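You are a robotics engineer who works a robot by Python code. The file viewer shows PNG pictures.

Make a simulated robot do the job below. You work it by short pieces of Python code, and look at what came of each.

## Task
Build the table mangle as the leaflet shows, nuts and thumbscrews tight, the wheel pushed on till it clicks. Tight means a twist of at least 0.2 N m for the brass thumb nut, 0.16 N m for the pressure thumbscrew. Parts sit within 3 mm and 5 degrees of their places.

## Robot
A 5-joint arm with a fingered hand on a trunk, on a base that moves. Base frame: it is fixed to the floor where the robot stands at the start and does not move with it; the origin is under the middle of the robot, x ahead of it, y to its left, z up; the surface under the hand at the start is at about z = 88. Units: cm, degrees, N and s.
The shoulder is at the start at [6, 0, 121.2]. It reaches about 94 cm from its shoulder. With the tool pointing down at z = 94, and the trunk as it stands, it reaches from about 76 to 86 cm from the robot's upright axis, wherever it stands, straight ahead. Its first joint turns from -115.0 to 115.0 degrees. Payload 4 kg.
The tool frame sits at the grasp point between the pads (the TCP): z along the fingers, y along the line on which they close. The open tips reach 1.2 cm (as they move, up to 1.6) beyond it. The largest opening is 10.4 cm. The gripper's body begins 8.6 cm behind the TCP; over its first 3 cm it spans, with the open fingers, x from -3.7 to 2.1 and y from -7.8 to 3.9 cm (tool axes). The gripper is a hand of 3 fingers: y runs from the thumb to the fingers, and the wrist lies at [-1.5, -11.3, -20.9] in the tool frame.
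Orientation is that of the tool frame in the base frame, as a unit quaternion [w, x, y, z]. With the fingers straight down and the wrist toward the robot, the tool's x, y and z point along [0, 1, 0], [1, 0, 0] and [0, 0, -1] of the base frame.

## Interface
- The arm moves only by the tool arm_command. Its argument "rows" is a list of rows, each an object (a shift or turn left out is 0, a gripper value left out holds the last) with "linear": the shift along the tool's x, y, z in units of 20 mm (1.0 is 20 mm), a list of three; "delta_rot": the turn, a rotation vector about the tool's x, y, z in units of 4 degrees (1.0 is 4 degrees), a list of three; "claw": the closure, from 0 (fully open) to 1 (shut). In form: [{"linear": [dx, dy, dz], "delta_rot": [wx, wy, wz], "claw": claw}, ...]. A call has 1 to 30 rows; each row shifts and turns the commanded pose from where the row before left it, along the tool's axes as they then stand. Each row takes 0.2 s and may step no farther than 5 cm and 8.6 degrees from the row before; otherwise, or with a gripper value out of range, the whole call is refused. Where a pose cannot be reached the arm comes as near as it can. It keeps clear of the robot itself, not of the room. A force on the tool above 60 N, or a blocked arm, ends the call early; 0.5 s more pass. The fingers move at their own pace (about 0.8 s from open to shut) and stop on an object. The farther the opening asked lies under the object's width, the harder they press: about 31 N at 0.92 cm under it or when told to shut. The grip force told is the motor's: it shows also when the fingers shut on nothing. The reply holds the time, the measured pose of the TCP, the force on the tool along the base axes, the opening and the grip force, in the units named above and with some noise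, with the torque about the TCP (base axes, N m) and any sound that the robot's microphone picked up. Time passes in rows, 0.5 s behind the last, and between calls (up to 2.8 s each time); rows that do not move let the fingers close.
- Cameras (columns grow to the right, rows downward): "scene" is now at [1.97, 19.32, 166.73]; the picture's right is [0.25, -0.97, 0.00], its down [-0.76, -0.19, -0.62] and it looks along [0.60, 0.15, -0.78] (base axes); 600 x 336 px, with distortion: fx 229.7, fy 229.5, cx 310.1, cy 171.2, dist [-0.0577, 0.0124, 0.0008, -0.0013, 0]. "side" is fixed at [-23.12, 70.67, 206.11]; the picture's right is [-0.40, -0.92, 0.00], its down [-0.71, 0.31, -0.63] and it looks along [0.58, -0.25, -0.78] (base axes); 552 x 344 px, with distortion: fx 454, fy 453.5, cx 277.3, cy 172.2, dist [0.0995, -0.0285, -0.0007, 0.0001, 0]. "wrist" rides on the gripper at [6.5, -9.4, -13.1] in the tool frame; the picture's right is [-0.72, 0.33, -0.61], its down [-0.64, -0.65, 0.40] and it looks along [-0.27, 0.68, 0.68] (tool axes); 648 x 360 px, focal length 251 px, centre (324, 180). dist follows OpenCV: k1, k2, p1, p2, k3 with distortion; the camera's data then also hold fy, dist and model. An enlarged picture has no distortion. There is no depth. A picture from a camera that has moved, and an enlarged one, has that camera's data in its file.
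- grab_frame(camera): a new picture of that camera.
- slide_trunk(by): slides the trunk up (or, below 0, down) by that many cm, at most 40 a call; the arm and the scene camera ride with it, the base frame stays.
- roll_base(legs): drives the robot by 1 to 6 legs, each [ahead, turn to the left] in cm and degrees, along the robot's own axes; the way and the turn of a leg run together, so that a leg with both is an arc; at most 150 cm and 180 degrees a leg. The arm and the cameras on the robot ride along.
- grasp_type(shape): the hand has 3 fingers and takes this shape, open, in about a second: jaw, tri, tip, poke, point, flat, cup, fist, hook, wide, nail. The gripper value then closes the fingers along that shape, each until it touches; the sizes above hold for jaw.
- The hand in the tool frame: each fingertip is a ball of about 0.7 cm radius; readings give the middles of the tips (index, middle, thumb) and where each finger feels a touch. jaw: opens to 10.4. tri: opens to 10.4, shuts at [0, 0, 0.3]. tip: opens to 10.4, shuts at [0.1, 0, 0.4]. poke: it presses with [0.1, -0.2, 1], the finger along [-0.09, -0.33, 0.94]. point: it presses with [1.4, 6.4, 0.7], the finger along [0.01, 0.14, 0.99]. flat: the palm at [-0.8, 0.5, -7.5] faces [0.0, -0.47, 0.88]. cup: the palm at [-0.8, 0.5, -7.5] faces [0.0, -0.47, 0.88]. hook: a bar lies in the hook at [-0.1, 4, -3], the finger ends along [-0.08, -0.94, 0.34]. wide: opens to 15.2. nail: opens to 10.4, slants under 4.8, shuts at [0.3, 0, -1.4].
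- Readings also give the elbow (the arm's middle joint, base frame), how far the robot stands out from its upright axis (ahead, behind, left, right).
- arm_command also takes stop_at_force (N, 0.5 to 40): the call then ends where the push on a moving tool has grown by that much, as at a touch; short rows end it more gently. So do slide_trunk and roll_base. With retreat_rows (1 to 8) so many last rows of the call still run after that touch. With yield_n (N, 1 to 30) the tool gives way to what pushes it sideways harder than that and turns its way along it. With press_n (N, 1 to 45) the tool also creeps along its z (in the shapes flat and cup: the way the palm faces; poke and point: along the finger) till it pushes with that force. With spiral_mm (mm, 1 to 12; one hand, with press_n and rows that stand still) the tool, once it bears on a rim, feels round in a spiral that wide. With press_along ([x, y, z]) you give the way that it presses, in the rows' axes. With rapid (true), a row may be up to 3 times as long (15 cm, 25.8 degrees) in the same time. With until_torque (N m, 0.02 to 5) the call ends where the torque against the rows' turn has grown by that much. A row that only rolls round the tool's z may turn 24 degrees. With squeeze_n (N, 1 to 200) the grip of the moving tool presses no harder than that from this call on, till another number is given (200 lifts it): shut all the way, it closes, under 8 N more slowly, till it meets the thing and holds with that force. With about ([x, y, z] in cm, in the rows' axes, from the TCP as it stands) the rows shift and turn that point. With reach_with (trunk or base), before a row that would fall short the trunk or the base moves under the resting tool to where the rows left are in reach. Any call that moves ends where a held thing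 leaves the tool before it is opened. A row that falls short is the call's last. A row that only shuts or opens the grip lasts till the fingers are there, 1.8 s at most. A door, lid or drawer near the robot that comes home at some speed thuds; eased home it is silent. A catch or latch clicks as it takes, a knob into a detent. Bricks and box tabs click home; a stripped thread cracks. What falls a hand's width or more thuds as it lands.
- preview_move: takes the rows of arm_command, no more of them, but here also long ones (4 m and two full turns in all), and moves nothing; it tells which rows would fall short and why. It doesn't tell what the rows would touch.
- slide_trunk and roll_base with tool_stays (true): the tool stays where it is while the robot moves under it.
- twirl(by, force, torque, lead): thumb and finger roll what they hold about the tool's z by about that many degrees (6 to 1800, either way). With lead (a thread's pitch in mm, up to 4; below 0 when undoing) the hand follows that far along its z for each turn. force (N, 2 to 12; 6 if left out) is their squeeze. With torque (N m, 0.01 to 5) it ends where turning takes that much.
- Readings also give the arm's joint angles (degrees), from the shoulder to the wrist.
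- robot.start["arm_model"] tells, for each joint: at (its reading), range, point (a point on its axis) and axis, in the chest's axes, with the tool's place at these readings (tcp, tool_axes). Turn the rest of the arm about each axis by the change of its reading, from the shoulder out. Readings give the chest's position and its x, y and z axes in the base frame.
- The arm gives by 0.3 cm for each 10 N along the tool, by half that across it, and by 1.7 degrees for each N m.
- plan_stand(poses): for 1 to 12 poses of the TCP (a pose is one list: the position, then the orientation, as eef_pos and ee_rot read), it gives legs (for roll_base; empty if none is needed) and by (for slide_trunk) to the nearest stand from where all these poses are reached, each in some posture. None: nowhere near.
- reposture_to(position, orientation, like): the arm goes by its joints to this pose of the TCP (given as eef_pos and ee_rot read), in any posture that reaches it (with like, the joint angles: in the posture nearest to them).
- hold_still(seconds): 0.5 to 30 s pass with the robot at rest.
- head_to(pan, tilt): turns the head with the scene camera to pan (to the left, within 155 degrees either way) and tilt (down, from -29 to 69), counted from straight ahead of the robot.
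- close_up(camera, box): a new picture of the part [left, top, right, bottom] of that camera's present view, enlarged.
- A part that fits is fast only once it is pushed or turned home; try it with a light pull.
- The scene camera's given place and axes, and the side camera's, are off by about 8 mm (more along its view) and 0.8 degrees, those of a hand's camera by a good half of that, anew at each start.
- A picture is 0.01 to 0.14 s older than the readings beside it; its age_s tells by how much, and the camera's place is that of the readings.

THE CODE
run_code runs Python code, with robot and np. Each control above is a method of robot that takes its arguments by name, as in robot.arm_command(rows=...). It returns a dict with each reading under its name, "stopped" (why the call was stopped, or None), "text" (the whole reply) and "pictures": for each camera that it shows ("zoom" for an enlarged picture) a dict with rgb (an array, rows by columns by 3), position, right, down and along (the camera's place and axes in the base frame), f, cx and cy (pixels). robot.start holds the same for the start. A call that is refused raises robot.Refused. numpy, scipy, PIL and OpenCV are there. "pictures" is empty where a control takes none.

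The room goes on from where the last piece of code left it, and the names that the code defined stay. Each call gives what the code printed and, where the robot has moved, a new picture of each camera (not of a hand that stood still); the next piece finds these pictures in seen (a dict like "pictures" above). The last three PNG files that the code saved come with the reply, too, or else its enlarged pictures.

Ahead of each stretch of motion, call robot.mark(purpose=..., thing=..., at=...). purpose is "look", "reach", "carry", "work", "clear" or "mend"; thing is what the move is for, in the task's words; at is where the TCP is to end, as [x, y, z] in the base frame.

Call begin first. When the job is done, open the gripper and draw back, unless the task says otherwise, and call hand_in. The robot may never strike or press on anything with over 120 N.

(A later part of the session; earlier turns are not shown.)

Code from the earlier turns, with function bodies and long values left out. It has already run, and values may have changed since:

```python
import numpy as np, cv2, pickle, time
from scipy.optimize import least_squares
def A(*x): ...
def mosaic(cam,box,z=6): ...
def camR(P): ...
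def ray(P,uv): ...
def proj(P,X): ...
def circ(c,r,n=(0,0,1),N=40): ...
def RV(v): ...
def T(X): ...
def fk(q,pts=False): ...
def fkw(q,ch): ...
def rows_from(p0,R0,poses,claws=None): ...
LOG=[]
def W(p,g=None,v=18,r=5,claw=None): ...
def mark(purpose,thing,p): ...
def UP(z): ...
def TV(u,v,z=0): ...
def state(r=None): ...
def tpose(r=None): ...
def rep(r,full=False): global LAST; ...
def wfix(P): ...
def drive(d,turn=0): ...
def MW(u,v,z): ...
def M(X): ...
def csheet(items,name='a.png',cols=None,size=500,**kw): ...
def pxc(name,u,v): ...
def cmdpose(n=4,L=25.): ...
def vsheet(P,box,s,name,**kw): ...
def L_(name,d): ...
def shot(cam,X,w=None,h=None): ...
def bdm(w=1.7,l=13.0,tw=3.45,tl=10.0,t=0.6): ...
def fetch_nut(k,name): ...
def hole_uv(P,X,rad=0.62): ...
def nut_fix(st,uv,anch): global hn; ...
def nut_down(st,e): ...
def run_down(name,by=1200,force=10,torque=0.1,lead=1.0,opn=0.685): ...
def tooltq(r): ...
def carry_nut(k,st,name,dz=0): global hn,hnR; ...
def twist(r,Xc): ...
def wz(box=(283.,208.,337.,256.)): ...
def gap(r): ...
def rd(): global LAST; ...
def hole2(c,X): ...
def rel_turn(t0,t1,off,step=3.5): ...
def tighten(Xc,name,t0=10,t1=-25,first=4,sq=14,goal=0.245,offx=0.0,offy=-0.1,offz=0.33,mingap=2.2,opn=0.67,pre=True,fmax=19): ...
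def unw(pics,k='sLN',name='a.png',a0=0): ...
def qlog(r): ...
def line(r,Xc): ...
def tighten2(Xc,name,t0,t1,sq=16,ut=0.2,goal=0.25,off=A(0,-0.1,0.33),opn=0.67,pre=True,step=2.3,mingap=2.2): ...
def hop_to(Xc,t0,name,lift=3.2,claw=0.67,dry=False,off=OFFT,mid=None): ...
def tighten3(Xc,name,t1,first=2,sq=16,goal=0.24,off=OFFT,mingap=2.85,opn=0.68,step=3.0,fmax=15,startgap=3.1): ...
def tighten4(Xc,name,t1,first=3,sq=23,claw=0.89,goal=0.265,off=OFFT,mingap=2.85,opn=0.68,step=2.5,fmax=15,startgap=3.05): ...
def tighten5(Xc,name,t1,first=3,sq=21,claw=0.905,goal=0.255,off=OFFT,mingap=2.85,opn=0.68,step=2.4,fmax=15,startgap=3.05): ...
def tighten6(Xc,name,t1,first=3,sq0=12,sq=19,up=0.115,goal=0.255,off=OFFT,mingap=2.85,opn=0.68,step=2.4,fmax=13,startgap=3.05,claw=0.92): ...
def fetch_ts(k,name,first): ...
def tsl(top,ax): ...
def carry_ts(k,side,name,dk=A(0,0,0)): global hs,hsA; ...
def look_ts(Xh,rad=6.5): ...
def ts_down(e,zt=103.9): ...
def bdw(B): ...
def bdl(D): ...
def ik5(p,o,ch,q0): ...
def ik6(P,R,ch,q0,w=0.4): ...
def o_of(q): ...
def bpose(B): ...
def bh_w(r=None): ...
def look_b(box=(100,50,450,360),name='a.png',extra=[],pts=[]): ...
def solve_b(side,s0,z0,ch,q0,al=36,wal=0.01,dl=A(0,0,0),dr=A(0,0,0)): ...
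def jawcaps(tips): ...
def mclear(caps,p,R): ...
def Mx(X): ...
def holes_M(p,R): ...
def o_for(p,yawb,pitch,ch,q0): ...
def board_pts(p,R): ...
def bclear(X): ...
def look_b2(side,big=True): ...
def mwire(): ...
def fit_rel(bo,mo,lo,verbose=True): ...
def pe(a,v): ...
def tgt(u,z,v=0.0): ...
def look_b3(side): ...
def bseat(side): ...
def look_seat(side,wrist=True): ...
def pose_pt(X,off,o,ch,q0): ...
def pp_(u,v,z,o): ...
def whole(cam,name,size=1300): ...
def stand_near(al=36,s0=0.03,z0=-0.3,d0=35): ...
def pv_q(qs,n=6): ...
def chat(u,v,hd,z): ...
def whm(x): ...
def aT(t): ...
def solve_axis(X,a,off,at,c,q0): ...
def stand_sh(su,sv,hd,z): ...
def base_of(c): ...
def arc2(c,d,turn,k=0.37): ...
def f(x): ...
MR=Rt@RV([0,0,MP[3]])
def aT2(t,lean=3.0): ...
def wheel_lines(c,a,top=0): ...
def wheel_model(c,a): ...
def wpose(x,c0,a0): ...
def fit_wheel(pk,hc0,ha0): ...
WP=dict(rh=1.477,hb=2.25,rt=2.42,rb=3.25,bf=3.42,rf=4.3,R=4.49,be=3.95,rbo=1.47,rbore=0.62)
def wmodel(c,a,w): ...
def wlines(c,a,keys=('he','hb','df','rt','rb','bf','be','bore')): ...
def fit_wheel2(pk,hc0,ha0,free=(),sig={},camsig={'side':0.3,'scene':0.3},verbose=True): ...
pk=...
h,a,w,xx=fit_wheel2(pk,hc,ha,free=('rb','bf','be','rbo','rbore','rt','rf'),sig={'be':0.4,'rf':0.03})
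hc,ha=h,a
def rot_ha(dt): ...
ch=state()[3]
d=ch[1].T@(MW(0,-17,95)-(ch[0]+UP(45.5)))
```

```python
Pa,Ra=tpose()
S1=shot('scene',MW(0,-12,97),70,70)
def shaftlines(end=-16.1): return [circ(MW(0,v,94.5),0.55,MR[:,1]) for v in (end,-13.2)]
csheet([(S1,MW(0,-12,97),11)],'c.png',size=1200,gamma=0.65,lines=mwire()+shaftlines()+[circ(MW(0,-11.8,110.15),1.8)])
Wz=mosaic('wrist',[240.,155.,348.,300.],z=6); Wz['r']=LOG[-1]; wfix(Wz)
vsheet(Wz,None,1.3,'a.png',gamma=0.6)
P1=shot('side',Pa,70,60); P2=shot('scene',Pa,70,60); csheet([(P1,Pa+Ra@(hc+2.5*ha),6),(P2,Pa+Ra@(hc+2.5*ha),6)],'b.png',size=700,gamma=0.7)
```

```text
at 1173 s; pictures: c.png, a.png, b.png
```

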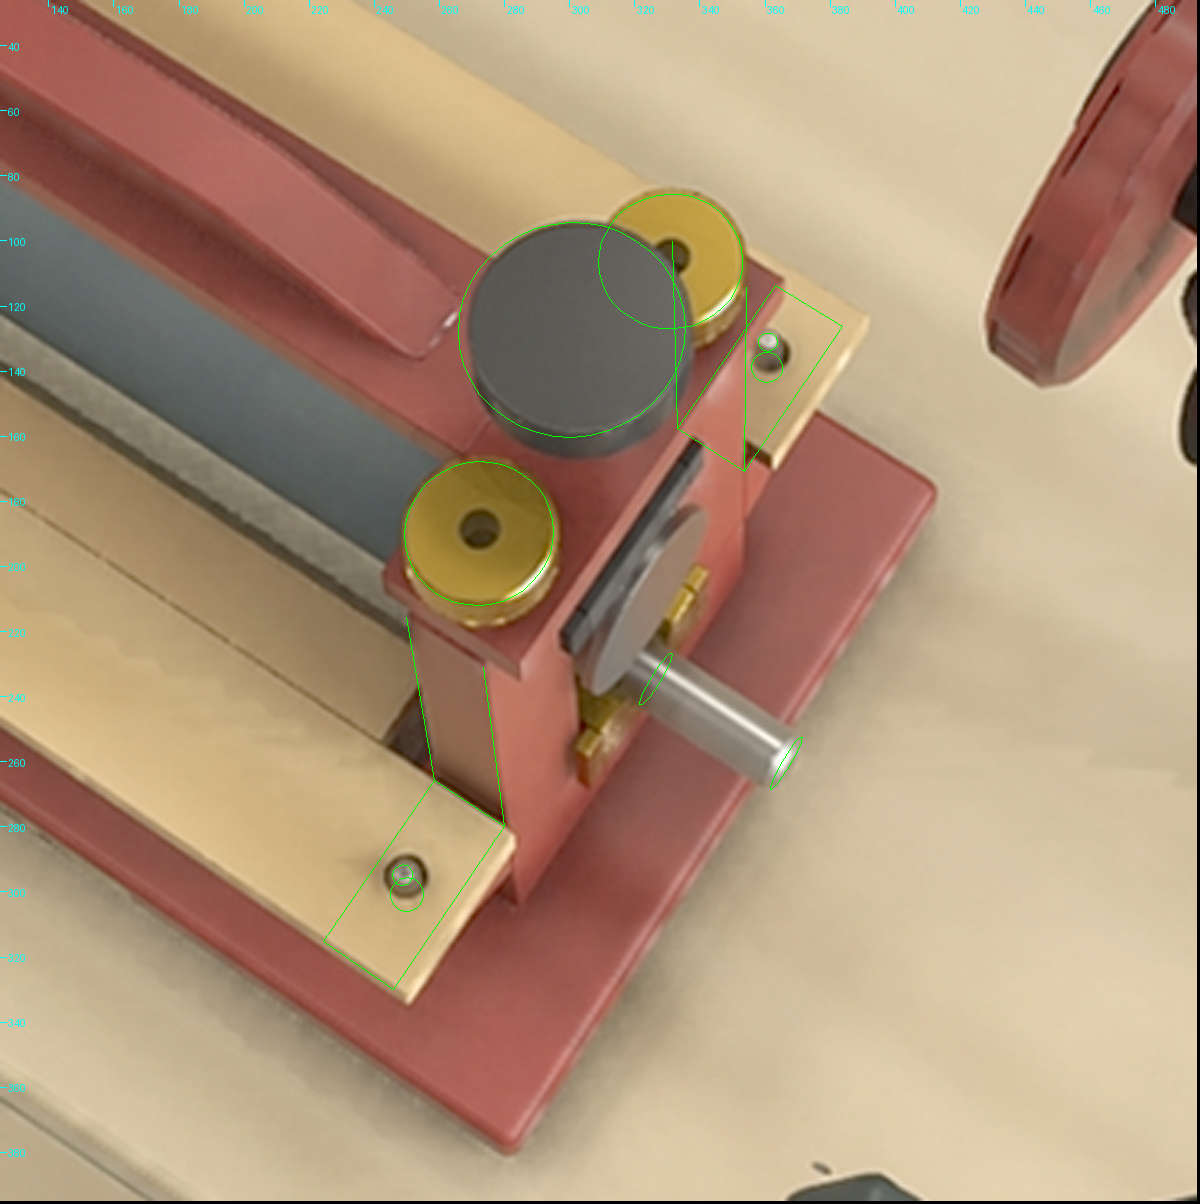

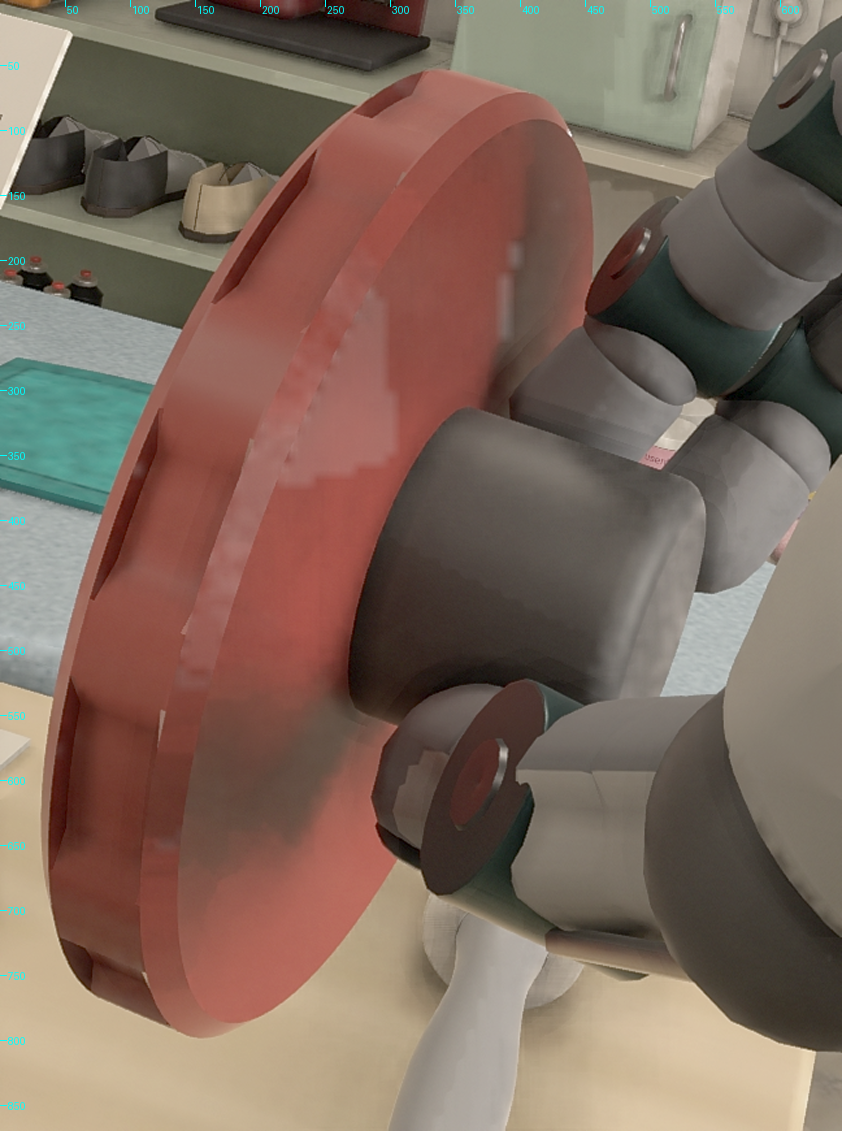

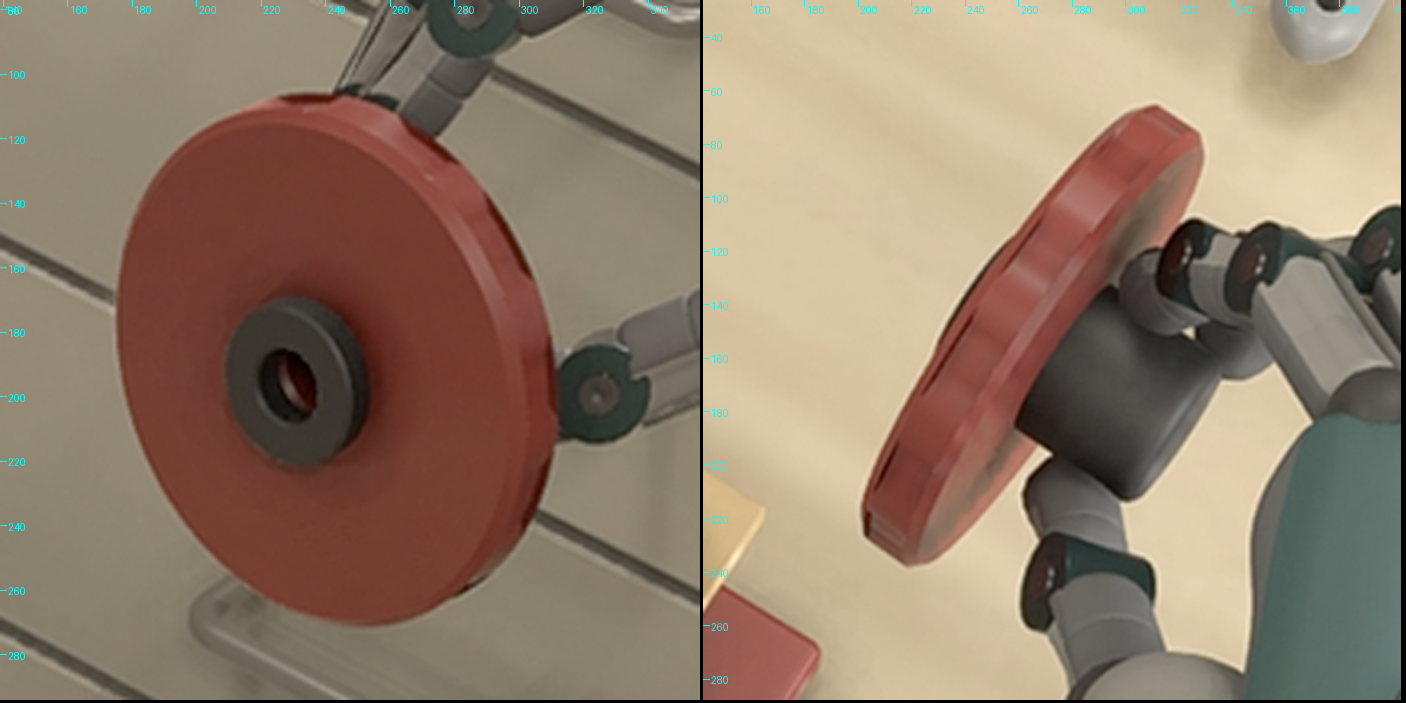

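```python
pk=L_('a.png',{'cyh':[(520,423),(600,450),(670,474),(375,717),(398,724)],'hb':[(465,408),(415,460),(365,570),(349,660),(355,700)],'df':[(540,120),(475,158),(390,280),(305,430),(215,680),(178,900),(195,995),(235,1022),(330,955),(390,870),(592,225),(578,150)],'rt':[(530,93),(403,178),(305,328),(250,440),(185,630),(160,712),(140,900),(145,975),(200,1037)],'rb':[(428,70),(372,115),(320,150),(215,303),(162,408),(93,598),(75,680),(52,865),(92,990)],'bf':[(310,150),(225,265),(145,410),(80,590),(42,790)]})
pk+=L_('b.png',{'bf':[(270,124),(190,150),(135,230),(118,320),(150,455),(230,565),(350,622),(440,590),(490,500),(503,400),(470,260),(400,170),(340,133)],'be':[(227,370),(240,325),(280,307),(320,328),(348,385),(340,440),(300,466),(260,447),(235,410)],'bore':[(259,378),(268,355),(285,349),(305,362),(317,393),(305,419),(285,418),(267,402)],'bb':[(300,296),(345,320),(368,375),(360,420)],'rb':[(280,96),(335,98)]})
pk+=L_('b.png',{'cyh':[(1030,438),(1110,492),(1170,333),(1195,343)],'hb':[(1114,286),(1070,330),(1035,380),(1015,425)],'df':[(1203,155),(1190,205),(1150,195),(1075,290),(1000,395),(940,500),(930,555),(975,520)],'rt':[(1197,135),(912,566)],'rb':[(1155,105),(868,535)],'be':[(1000,253),(975,285),(948,327)]})
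h,a,w,xx=fit_wheel2(pk,hc,ha,free=('rb','bf','be','rbo','rbore','rt','rf'),sig={'be':0.2,'rf':0.03})
print(np.degrees(np.arctan2(a[0],a[2])),np.degrees(np.arcsin(a[1])))
for t in A(LAST['fingertips']): d=t-h; print('axial',round(d@a,2),'radial',round(np.linalg.norm(d-(d@a)*a),2),'lat',round(d@np.cross(a,A(0,1,0))/np.linalg.norm(np.cross(a,A(0,1,0))),2))
```

```text
x [-0.04 -0.03 -0.04 -0.52 -2.76  0.83 -0.22  0.22  0.17  0.08  0.16 -0.28 -0.03 -0.02  0.04 -0.04 -0.01 -0.02 -0.01] 
res [0.4 0.4 0.3 0.6 0.1 0.4 1.2 1.9 0.4 0.7 1.  0.3 3.9 1.  0.4 0.7 0.5 1.1 0.7 0.4 1.3 0.8 0.3 0.1 0.7 1.4 0.4 1.  1.9 1.1 0.7 1.  4.8 0.8 0.9 1.2 0.7
 0.9 0.5 0.9 0.1 1.1 0.3 0.1 0.3 0.6 0.4 0.4 0.2 1.  0.8 2.4 1.5 2.6 2.3 0.6 1.2 1.2 0.1 0.2 0.2 0.1 0.1 0.9 2.1 0.9 0.3 0.  0.5 0.3 0.4 0.5 1.  0.2
 0.3 0.4 0.4 1.1 1.9 3.6 6.1 0.1 0.6 2.7 0.2 0.6 0.1 0.7 0.2 0.4 0.3 1.2 1.6 0.2 0.  2.7 0.9 0.7 0.7 1.7 0.6 0.2 0.2 0.1]
[-0.8  -0.02 -0.14] [0.789 0.035 0.613] {'rh': 1.48, 'hb': 2.25, 'rt': 2.49, 'rb': 3.23, 'bf': 3.46, 'rf': 4.27, 'R': 4.49, 'be': 4.04, 'rbo': 1.33, 'rbore': 0.62}
52.165444520363785 2.0307613598639254
axial 1.42 radial 1.9 lat -0.37
axial 0.01 radial 1.82 lat 0.42
axial 0.74 radial 1.95 lat -0.31
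at 1173 s; pictures: none, as the robot has not moved
```

```python
WP.update({k:(WP[k]+w[k])/2 for k in w}); hc,ha=h,a; ch=state()[3]; tW=LAST['t']
piv=hc+0.72*ha
def creep(dt):
    R=RV([0,dt,0]); return piv+R@(hc-piv),R@ha
def solve_mouth(X,h_,a_,c,q0,wa=20,q4min=-108):
    m=h_+WP['be']*a_; ax=MR@A(0,1,0)
    def f(q): p,R=fkw(q,c); return np.r_[10*(p+R@m-X),wa*(R@a_-ax),0.3*min(0,q[3]-q4min)]
    s=least_squares(f,A(q0),xtol=1e-12,ftol=1e-12); p,R=fkw(s.x,c); return s.x,np.degrees(np.arccos(np.clip((R@a_)@ax,-1,1))),p,R
for dt in (0,-2,-4,-6,-8):
    o=[]
    for v in (-17.7,-16.1,-14.7,-13.3):
        q1,e,p,R=solve_mouth(MW(0,v,94.5),*creep(dt),ch,A(-103,70,120,-80,40)); o.append(f"{q1.round(0)} {e:.1f}")
    print(dt,*o,T(p+R@A(6.5,-9.4,-13.1)))
```

```text
0 [-103.   79.  121.  -99.   30.] 0.0 [-104.   73.  123.  -87.   35.] 0.0 [-106.   70.  122.  -79.   38.] 0.0 [-107.   67.  122.  -72.   41.] 0.0 [ 52.59 -43.77 106.26]
-2 [-103.   84.  117. -108.   27.] 0.7 [-105.   79.  120.  -98.   32.] 0.0 [-106.   74.  121.  -87.   36.] 0.0 [-107.   71.  121.  -79.   40.] 0.0 [ 51.68 -44.27 105.03]
-4 [-103.   84.  117. -108.   28.] 2.2 [-105.   85.  115. -108.   28.] 0.6 [-106.   80.  118.  -98.   33.] 0.0 [-107.   75.  119.  -88.   38.] 0.0 [ 50.69 -44.76 103.38]
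-6 [-103.   84.  117. -108.   30.] 3.7 [-105.   85.  115. -108.   29.] 2.1 [-106.   85.  113. -108.   28.] 0.7 [-107.   81.  116.  -99.   33.] 0.0 [ 49.51 -45.25 100.68]
-8 [-103.   84.  117. -108.   32.] 5.1 [-105.   85.  115. -108.   31.] 3.5 [-106.   85.  113. -108.   30.] 2.1 [-107.   86.  111. -108.   29.] 0.9 [ 48.73 -45.49  98.  ]
at 1173 s; pictures: none, as the robot has not moved
```

```python
h2,a2=creep(-1.8)
qT,e,pT,RT=solve_mouth(MW(0,-17.7,94.5),h2,a2,ch,A(-103,70,120,-80,40),q4min=-102); print(qT,e,T(pT))
wps=[W(pT+TV(1.2,-1.2,9),(o_of(qT)[0]-3,o_of(qT)[1]),v=20,r=5),W(pT,o_of(qT),v=13)]
rows,Q,c=plan5(wps); print(len(rows),robot.preview_move(rows=rows[:30])['text'].split('\n')[0])
for q in Q[::3]:
    p,R=fkw(q,ch); L=A([Mx(x) for x in np.vstack(wlines(p+R@h2,R@a2,('rb','be')))]); print(M(p),q.round(0),'max v',L[:,1].max().round(1),'min z',L[:,2].min().round(1))
if e<2.5:
    r=go5(wps); print(r['fingertips'])
    Pa,Ra=tpose()
    Wz=mosaic('wrist',[160.,140.,348.,320.],z=6); Wz['r']=LOG[-1]; wfix(Wz)
    vsheet(Wz,None,1.2,'a.png',gamma=0.6,lines=mwire()+shaftlines())
    P1=shot('side',MW(0,-16,95),70,60); P2=shot('scene',MW(0,-16,95),70,60); csheet([(P1,MW(0,-17,95),7),(P2,MW(0,-17,95),7)],'b.png',size=700,gamma=0.7,lines=shaftlines())
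```

```text
[-103.061   80.501  119.806 -102.135   29.669] 1.0415001772630734 [ 65.11 -45.12  94.81]
10 every row is in reach
[  4.46 -21.53 119.28] [-100.   30.  141.  -69.   33.] max v -18.1 min z 114.5
[  3.94 -21.61 117.01] [-100.   35.  141.  -75.   32.] max v -18.2 min z 112.2
[  3.42 -21.71 114.74] [-100.   40.  140.  -81.   32.] max v -18.3 min z 110.0
[  2.9  -21.81 112.47] [-100.   46.  139.  -86.   31.] max v -18.4 min z 107.7
[  2.38 -21.91 110.2 ] [-101.   51.  138.  -91.   31.] max v -18.5 min z 105.4
[  1.85 -22.   107.87] [-101.   57.  136.  -96.   30.] max v -18.6 min z 103.1
[  1.34 -22.02 105.43] [-101.   62.  133.  -99.   30.] max v -18.6 min z 100.7
[  0.89 -21.93 102.99] [-101.   67.  130. -102.   30.] max v -18.6 min z 98.2
[  0.49 -21.74 100.54] [-102.   72.  127. -103.   30.] max v -18.4 min z 95.8
[  0.17 -21.45  98.22] [-102.   75.  124. -103.   30.] max v -18.1 min z 93.4
[ -0.11 -21.19  96.17] [-103.   78.  122. -102.   30.] max v -17.8 min z 91.4
t=1175.7 tcp=[ 65.07 -45.24  94.85] F=[-0.1, 0.0, -1.0] T=[-0.05, 0.04, 0.0] w=2.49 g=19.9 q=[-102.9   80.7  119.9 -102.7   29.7] stop=None
   | touch: [[0.46, 1.58, 0.43], [-1.0, 1.44, 0.14], [0.05, -1.45, 0.29]]
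   | stops so far: 1, the hardest at 90 N
   err [-0.04 -0.13  0.04] yaw 0.61 g [-0.491 -0.604  0.628]
[[0.46, 1.92, 0.25], [-1.1, 1.75, 0.16], [0.03, -1.92, 0.11]]
at 1176 s; pictures: scene, wrist, side, a.png, b.png
```

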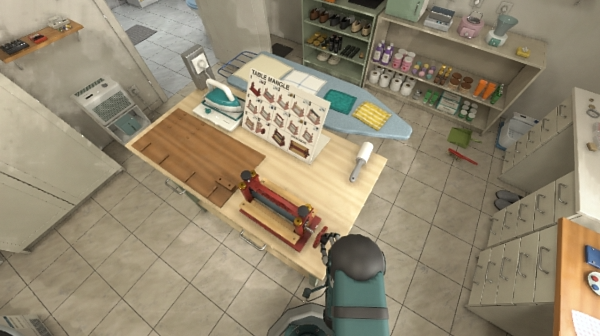

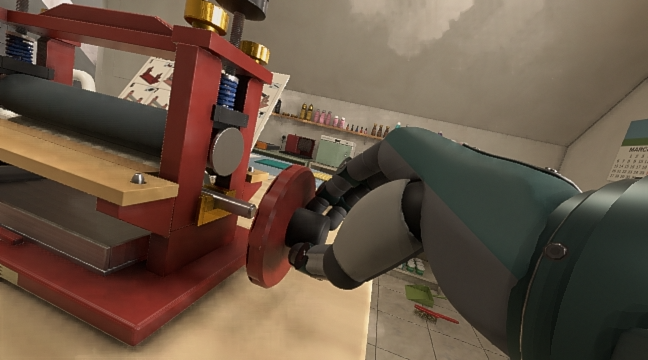

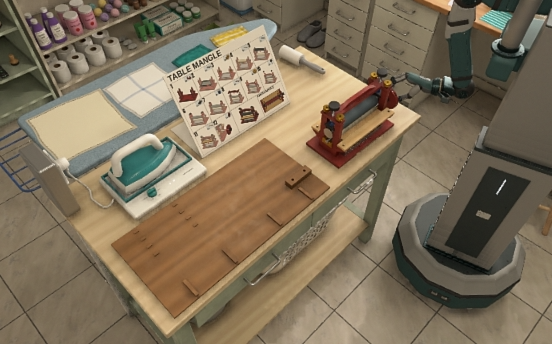

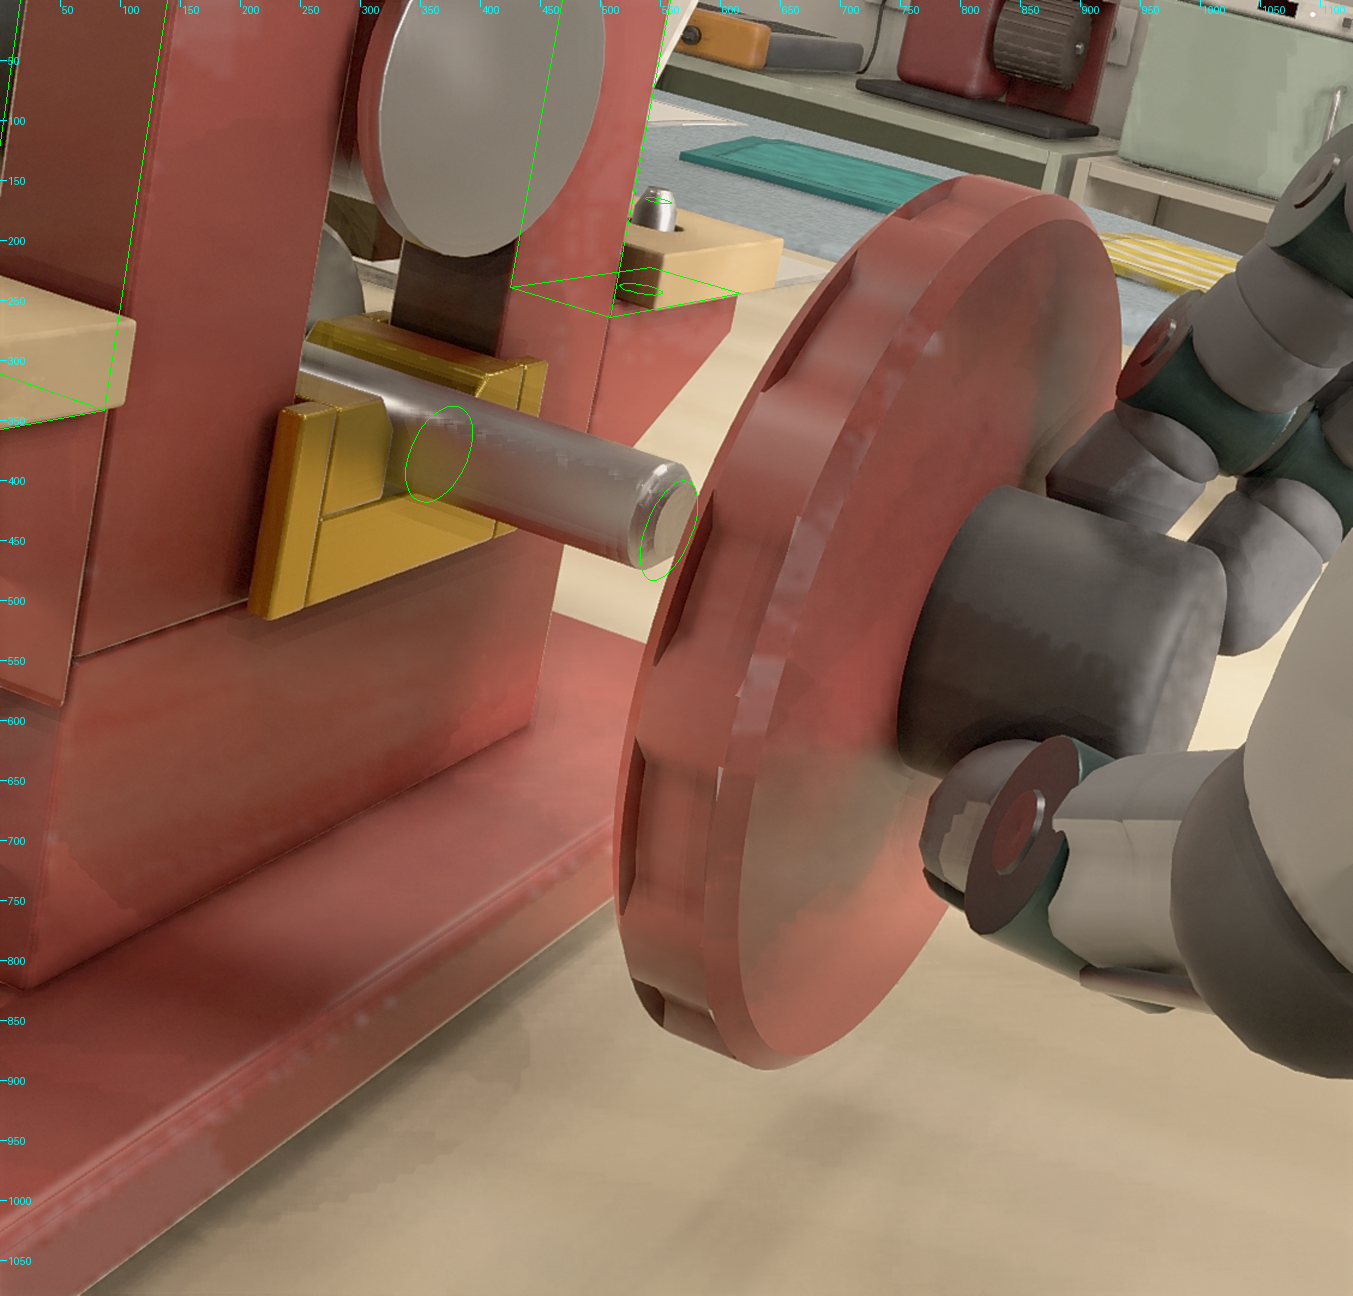

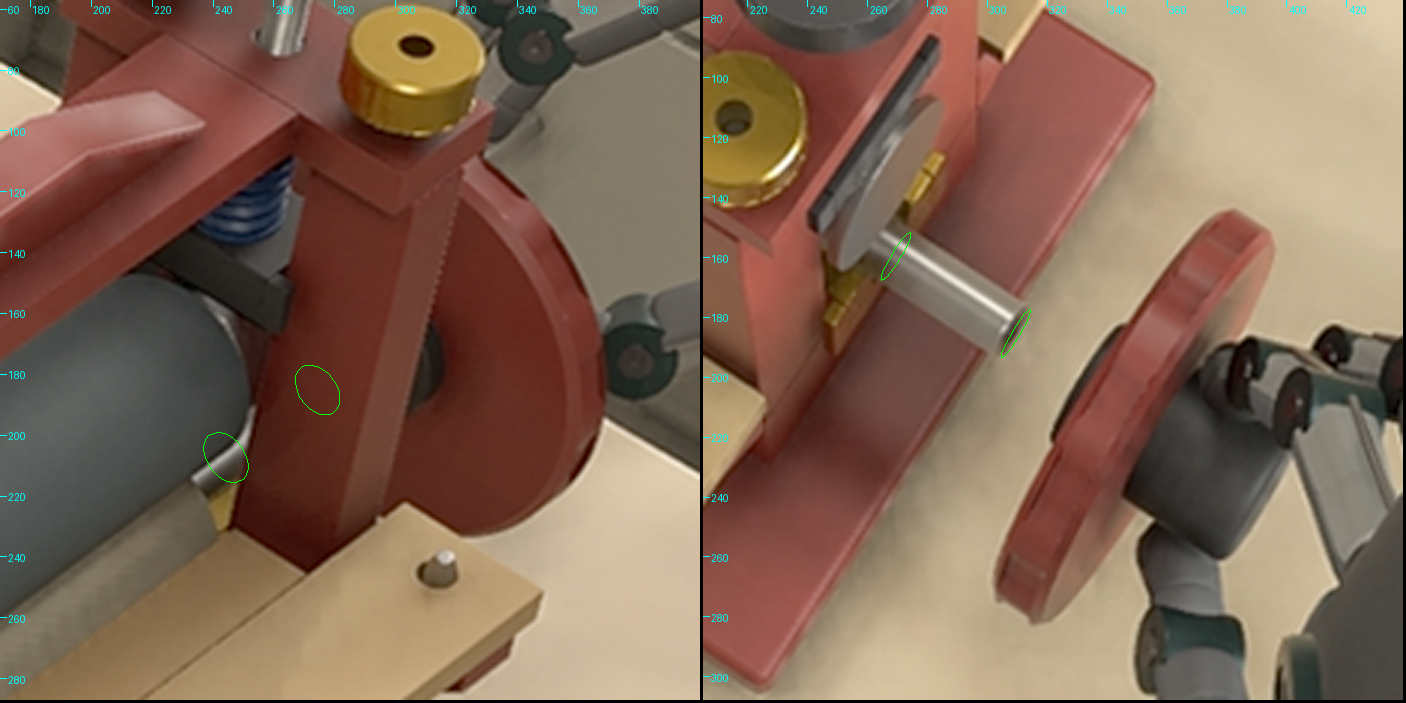

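```python
def fit_ws(pk,hc0,ha0,verbose=True):
    Pa,Ra=tpose(); ob=[(k,)+pxc(s,u,v) for s,k,u,v in pk]; cams=['side','scene']
    def un(x):
        return hc0+x[:3],RV(x[3:6])@ha0,MW(x[12],-16.1+x[13],94.5+x[14]),MR@RV([x[15],0,x[16]])@A(0,1,0)
    def f(x):
        h,a,s0,sa=un(x); r=[]
        for k,P,uv in ob:
            off=x[6+3*cams.index(P['cam']):9+3*cams.index(P['cam'])] if P['cam'] in cams else 0
            D=wmodel(Pa+Ra@h+off,Ra@a,WP); D.update({'cys':(s0+off,0.55+x[17],sa),'se':(s0+off,0.42+x[18],sa),'sc':(s0+off+sa*(0.12+x[19]),0.55+x[17],sa),'sp':(s0+off,0,sa)})
            c,rad,n=D[k]; sg=(0.02 if P['cam']=='wrist' else 0.04); sc=((c-P['position'])@camR(P)[:,2])/P['f']/sg
            if k.startswith('cy'):
                o,d=ray(P,uv); m=np.cross(d,n); m/=np.linalg.norm(m); r+=[(abs((c-o)@m)-rad)/sg,0]; continue
            if rad==0: r+=list((proj(P,c)-uv)*sc); continue
            Q=proj(P,circ(c,rad,n,120)); a_=Q[:-1]; d=Q[1:]-a_; t=np.clip(((uv-a_)*d).sum(1)/np.maximum((d*d).sum(1),1e-9),0,1)
            e=a_+d*t[:,None]-uv; i=np.argmin((e*e).sum(1)); r+=list(e[i]*sc)
        return np.r_[r,x[:3]/0.6,x[3:6]/10,x[6:12]/0.3,x[12:15]/0.25,x[15:17]/0.6,x[17:20]/0.04]
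    s=least_squares(f,np.zeros(20),loss='soft_l1',f_scale=2.); h,a,s0,sa=un(s.x)
    if verbose:
        print('x',s.x.round(2),'\nres',np.linalg.norm(s.fun[:2*len(ob)].reshape(-1,2),axis=1).round(1))
        m=Pa+Ra@(h+WP['be']*a); print('hand',h.round(2),a.round(3),'theta',np.degrees(np.arctan2(a[0],a[2])).round(1),'lean',np.degrees(np.arcsin(a[1])).round(1))
        print('mouth',Mx(m).round(2),'shaft end',Mx(s0).round(2),'wheel axis',(MR.T@Ra@a).round(3),'shaft axis',(MR.T@sa).round(3))
    return h,a,s0,sa
pk=L_('a.png',{'cys':[(420,381),(520,416),(620,447),(430,497),(500,523),(560,545),(630,567)],'se':[(686,484),(697,505),(667,560),(656,535),(665,500)],'sc':[(670,461),(640,490),(629,535),(642,570)],
 'cyh':[(1050,499),(1120,521),(1200,548),(915,772),(940,780)],'hb':[(1005,485),(955,540),(915,630),(897,715),(905,765)],'df':[(1065,220),(1005,252),(920,380),(850,510),(770,730),(738,930),(752,1025),(790,1055),(870,1005),(940,915),(1120,340),(1108,260)],'rt':[(1055,195),(940,275),(850,415),(798,518),(737,695),(720,768),(704,940),(710,1012),(765,1070)],'rb':[(970,175),(912,218),(857,252),(763,392),(713,490),(655,665),(640,740),(622,912),(663,1027)],'bf':[(850,250),(770,360),(700,490),(645,665),(613,850)]})
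pk+=L_('b.png',{'cys':[(910,237),(970,272),(1020,303),(890,285),(940,317),(990,348)],'sp':[(1014,331)],'rb':[(1230,209),(998,598)],'rt':[(1268,230),(1038,622)],'df':[(1274,260),(1255,320),(1060,590),(1110,545)],'cyh':[(1140,510),(1205,555)],'hb':[(1195,372),(1160,420),(1127,490)],'be':[(1120,327),(1085,370),(1053,430)],'bf':[(1195,235),(1150,295),(1040,480),(1005,555)]})
h,a,s0,sa=fit_ws(pk,h2,a2)
L=wlines(Pa+Ra@h,Ra@a)+[circ(s0,0.42,sa),circ(s0+0.12*sa,0.55,sa),circ(s0+2.9*sa,0.55,sa)]
vsheet(Wz,[300,100,1128,950],1.2,'c.png',gamma=0.6,lines=L)
csheet([(P2,MW(0,-18,95),6)],'d.png',size=1000,gamma=0.7,lines=L)
```

```text
x [-0.    0.    0.03  0.23  1.04 -0.34  0.    0.    0.   -0.01 -0.08  0.07  0.01 -0.03  0.1   0.03  0.4   0.03  0.    0.08] 
res [0.9 0.6 0.1 0.8 0.4 1.3 0.5 0.1 0.7 0.4 1.8 0.3 2.  1.4 1.  0.6 0.6 0.8 0.3 1.3 0.8 0.9 0.1 0.4 0.3 0.5 0.9 0.9 3.7 1.5 0.8 1.3 1.4 0.5 1.  0.6 0.4
 1.1 0.2 1.3 0.6 1.3 1.1 0.5 2.3 1.3 0.9 0.2 6.3 1.3 1.4 2.6 0.6 1.1 0.7 1.3 0.5 0.3 1.3 1.7 0.5 2.7 1.4 1.1 0.8 0.8 1.2 3.4 1.  0.1 0.2 1.  0.6 3.6
 2.  2.  0.  0.8 0.4 1.1 0.9 0.2 1.  0.8 0.4 0.5 1.2 1.4]
hand [-0.79 -0.02 -0.12] [0.781 0.028 0.624] theta 51.4 lean 1.6
mouth [ -0.07 -17.81  94.57] shaft end [  0.01 -16.13  94.6 ] wheel axis [0.004 1.    0.009] shaft axis [-0.007  1.     0.001]
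at 1176 s; pictures: c.png, d.png
```

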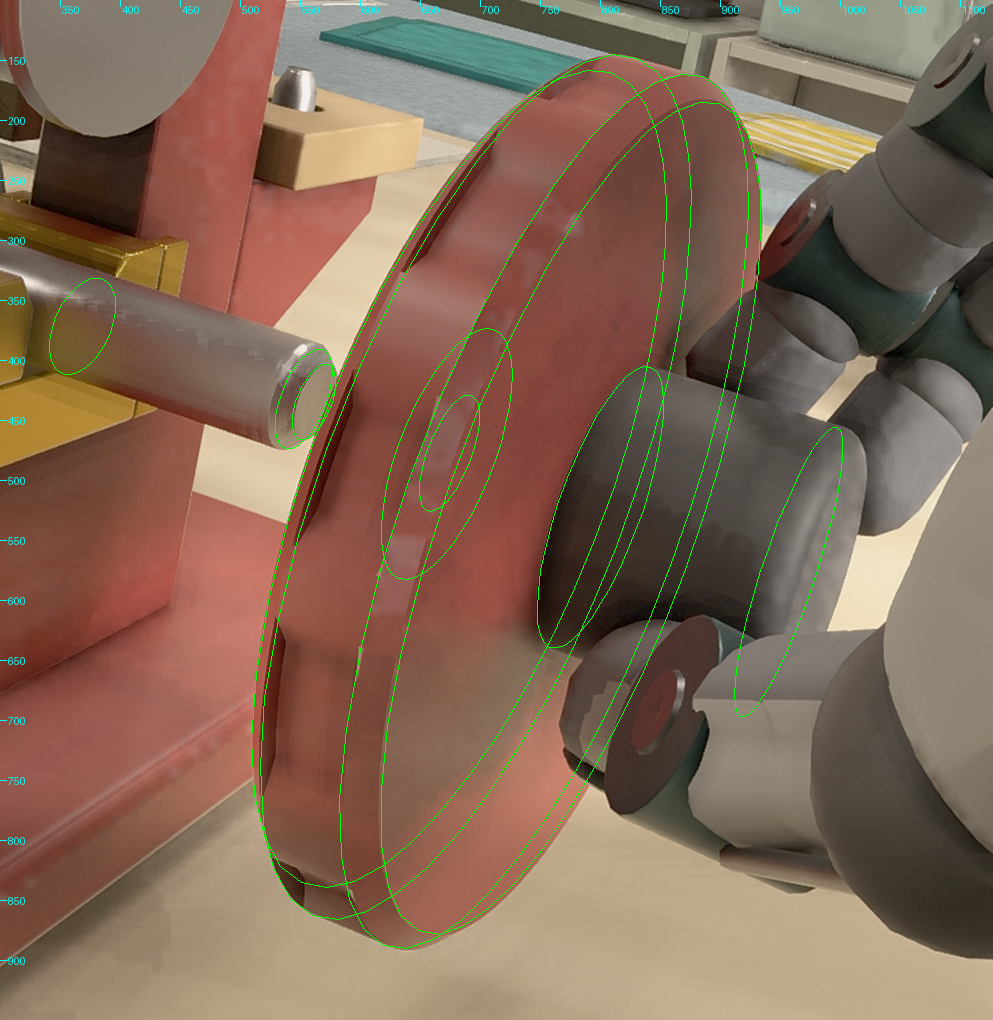

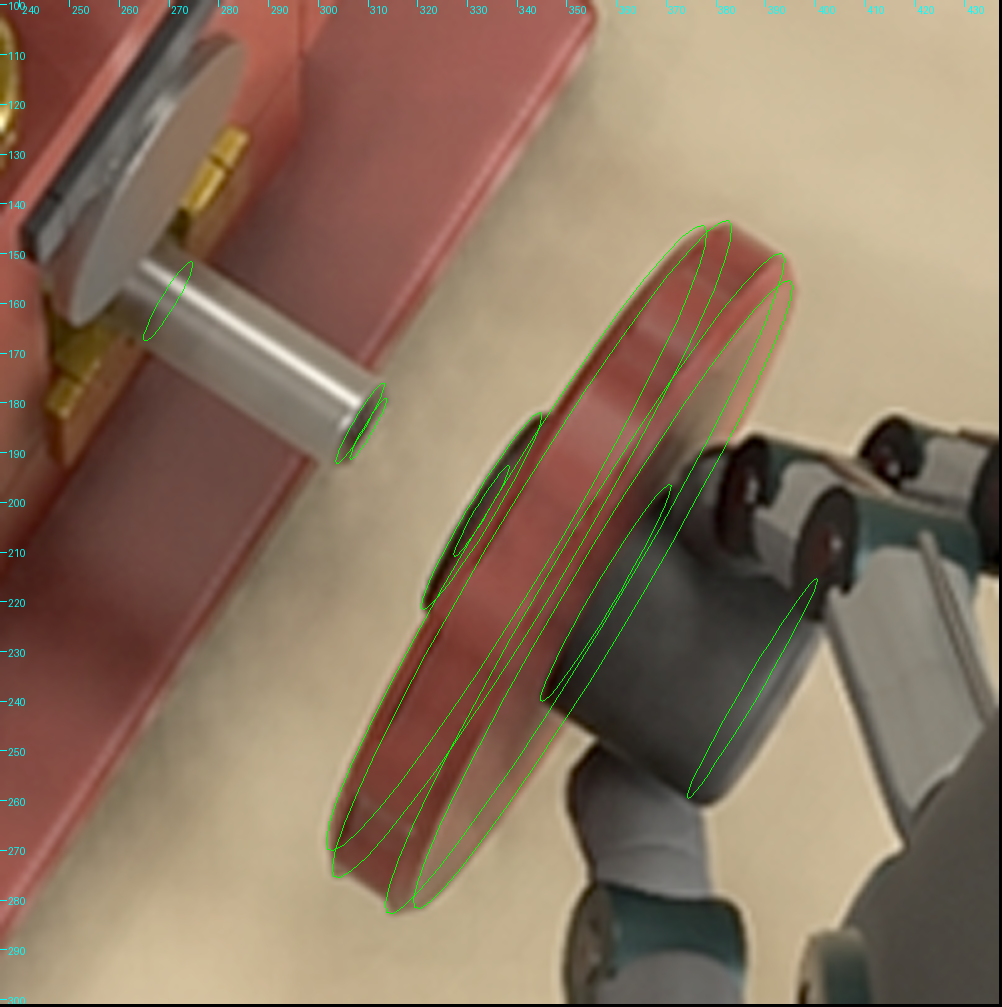

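```python
hc,ha=h,a; piv=hc+0.72*ha; S0,SA=s0,MR@A(-0.003,1,0)
def push_rows(ds,h_,a_,off=None,q4min=-104):
    """ds: depths of the bore's mouth past the shaft end"""
    Pa,Ra,q,ch=state(); P0,R0=cmdpose(); q0=ik6(P0,R0,ch,q)[0]; Pc,Rc=fkw(q0,ch); m=h_+WP['be']*a_
    d=(Pc+Rc@m)-(Pa+Ra@m); print('cmd-meas',(MR.T@d).round(2))
    if off is None: off=d-(d@SA)*SA; off=0.6*off
    poses=[]; qq=q0
    for x in ds:
        qq,e,p,R=solve_mouth(S0+SA*x+off,h_,a_,ch,qq,q4min=q4min); poses.append((p,R))
    print('q end',qq.round(1),'err',round(e,2))
    return rows_from(Pc,Rc,poses)
def depth(r=None):
    Pa,Ra=tpose(r); m=Pa+Ra@(hc+WP['be']*ha)-S0; return (MR.T@m).round(2)
ds=[-1.35,-0.95,-0.6,-0.35,-0.15,0.05,0.25,0.5,0.8,1.1,1.4,1.7,1.95,2.2,2.45,2.7]
rows=push_rows(ds,*creep(-0.3)); print(robot.preview_move(rows=rows)['text'].split('\n')[0]); print([np.round(np.linalg.norm(x['delta_rot'])*4,1) for x in rows])
mark('work','the wheel',S0+SA*(2.7-3.3))
r=rep(robot.arm_command(rows=rows,stop_at_force=7)); print(depth(),r['fingertips'],(MR.T@A(r['wrist_force'])).round(1))
def wlook():
    global Wz,P1,P2
    Pa,Ra=tpose()
    Wz=mosaic('wrist',[160.,140.,348.,320.],z=6); Wz['r']=LOG[-1]; wfix(Wz)
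    vsheet(Wz,None,1.0,'a.png',gamma=0.6,lines=wlines(Pa+Ra@hc,Ra@ha,('hb','df','rt')))
    P1=shot('side',MW(0,-13,97),70,60); P2=shot('scene',MW(0,-15,95),70,60); csheet([(P1,MW(0,-13,97),8),(P2,MW(0,-15,95),7)],'b.png',size=700,gamma=0.7,lines=shaftlines())
wlook()
```

```text
cmd-meas [ 0.05  0.14 -0.08]
q end [-106.5   68.8  121.6  -75.6   40.8] err 0.0
every row is in reach
[np.float64(1.4), np.float64(3.7), np.float64(2.6), np.float64(1.6), np.float64(1.2), np.float64(1.1), np.float64(1.1), np.float64(1.2), np.float64(1.4), np.float64(1.3), np.float64(1.2), np.float64(1.2), np.float64(0.9), np.float64(0.9), np.float64(0.8), np.float64(0.8)]
t=1179.3 tcp=[ 65.4  -41.77  94.97] F=[2.3, -3.6, -3.3] T=[0.02, -0.01, -0.01] w=2.43 g=20.3 q=[-105.7   69.5  122.3  -78.2   39.6] stop=stopped in row 15: the force on the tool changed by as much as was asked; the commanded pose now lies on the row's line, as far along as the tool got
   | touch: [[0.52, 1.36, 0.42], [-0.95, 1.42, 0.12], [-0.04, -1.44, 0.28]]
   | heard: snap
   | stops so far: 1, the hardest at 90 N
   | stopped in row 15: the force on the tool changed by as much as was asked; the commanded pose now lies on the row's line, as far along as the tool got
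[ 0.09  1.8  -0.  ] [[0.66, 1.77, 0.4], [-1.1, 1.75, 0.16], [0.03, -1.92, 0.11]] [ 1.  -4.2 -3.3]
at 1181 s; pictures: scene, wrist, side, a.png, b.png
```

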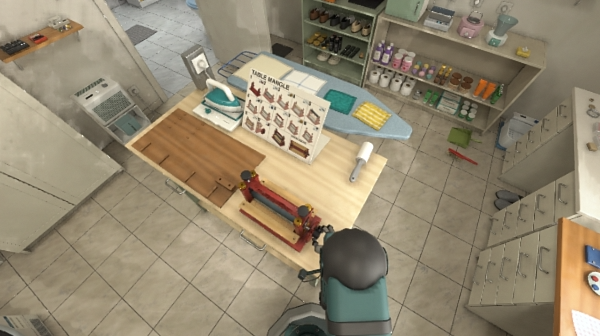

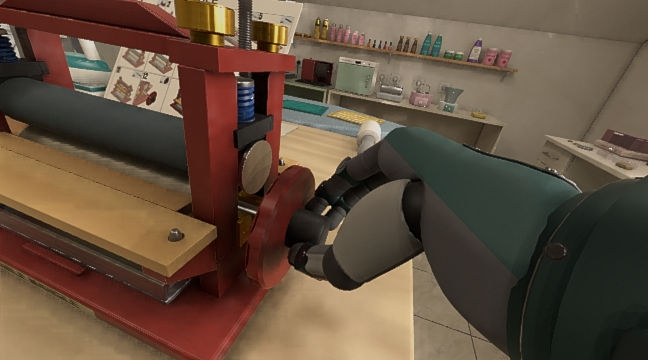

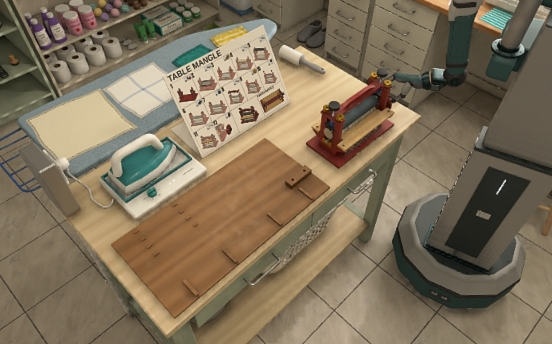

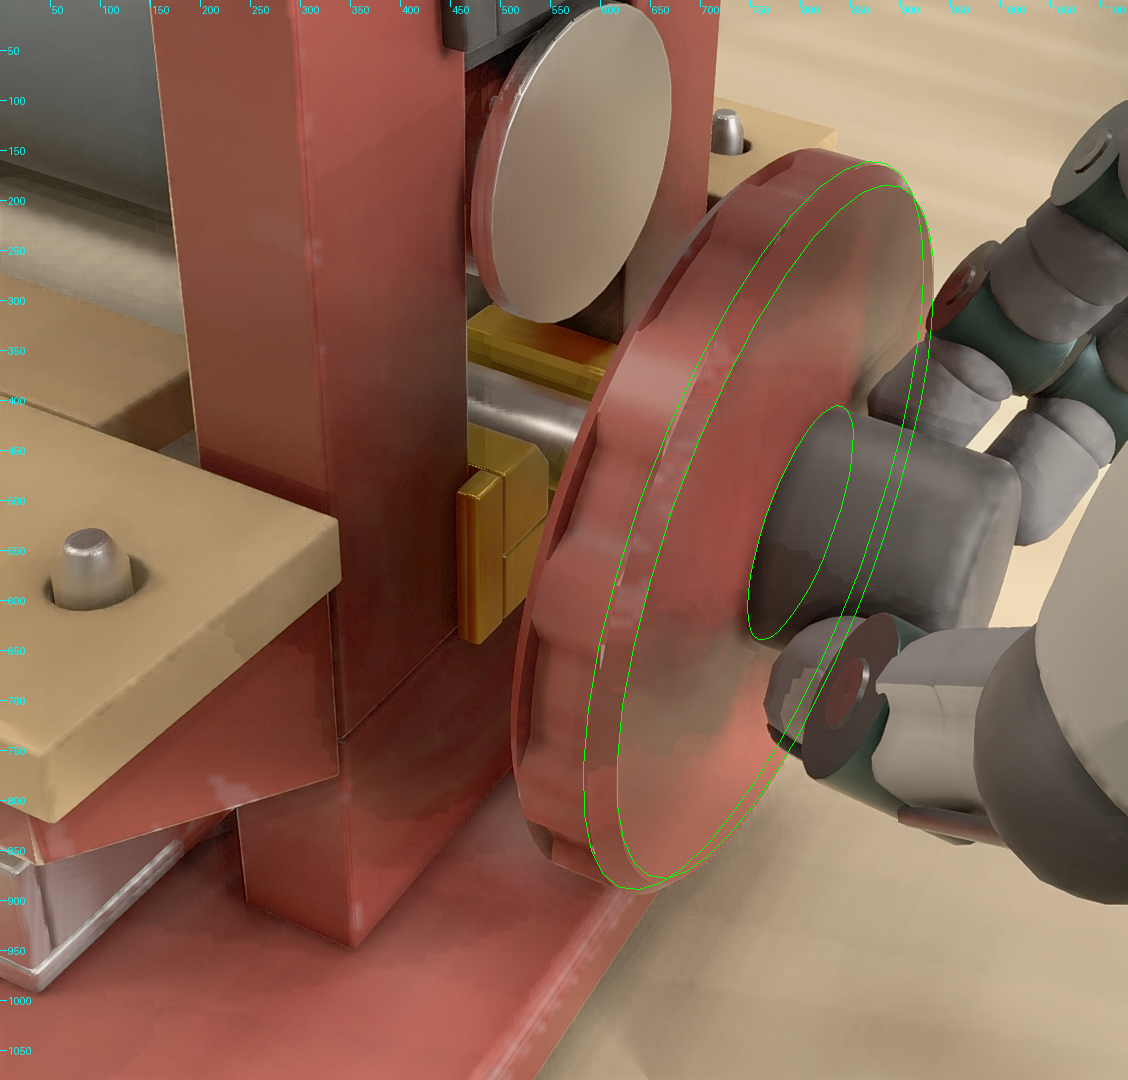

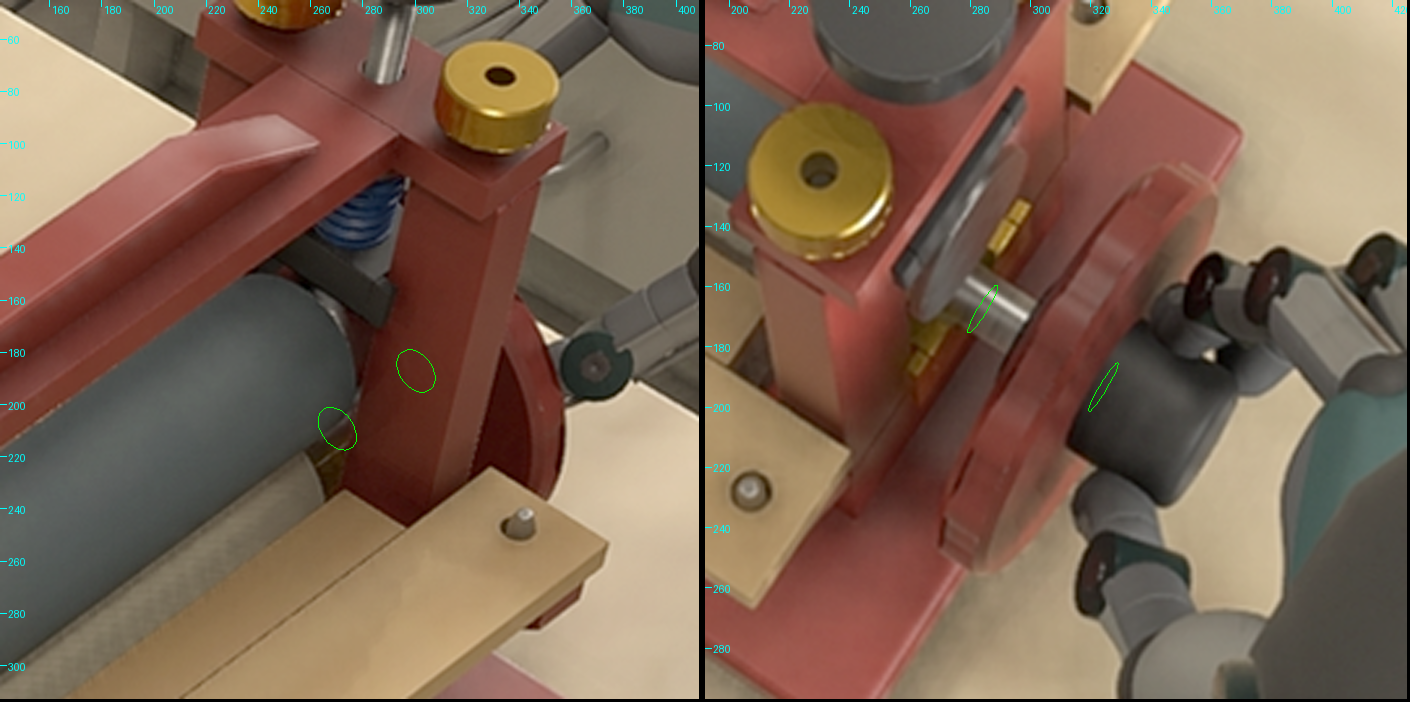

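```python
P0,R0=cmdpose(); dc=(P0+R0@(hc+WP['be']*ha)-S0)@SA; print('cmd depth',dc)
rows=push_rows([dc-x for x in (0.12,0.24,0.34,0.44,0.52,0.60,0.66)],hc,ha)
r=rep(robot.arm_command(rows=rows,stop_at_force=9)); print(depth(),r['fingertips'],(MR.T@A(r['wrist_force'])).round(1))
P2b=P2; Wzb=Wz; wlook()
csheet([(P2b,MW(0,-15,95),5),(P2,MW(0,-15,95),5)],'c.png',size=600,gamma=0.7,lines=shaftlines())
```

```text
cmd depth 1.8939556497243983
cmd-meas [-0.04  0.11 -0.08]
q end [-105.3   71.   122.4  -82.    37.9] err 0.0
t=1182.8 tcp=[ 65.25 -42.12  94.94] F=[-2.7, 4.7, -3.6] T=[0.0, 0.01, 0.01] w=2.37 g=20.6 q=[-105.5   71.   122.3  -82.    37.9] stop=None
   | touch: [[0.56, 1.39, 0.45], [-0.88, 1.28, 0.24], [0.1, -1.53, 0.24]]
   | stops so far: 1, the hardest at 90 N
[-0.07  1.44 -0.03] [[0.66, 1.77, 0.4], [-1.09, 1.86, 0.35], [0.21, -1.93, 0.21]] [-1.   5.3 -3.6]
at 1183 s; pictures: scene, wrist, side, a.png, b.png, c.png
```

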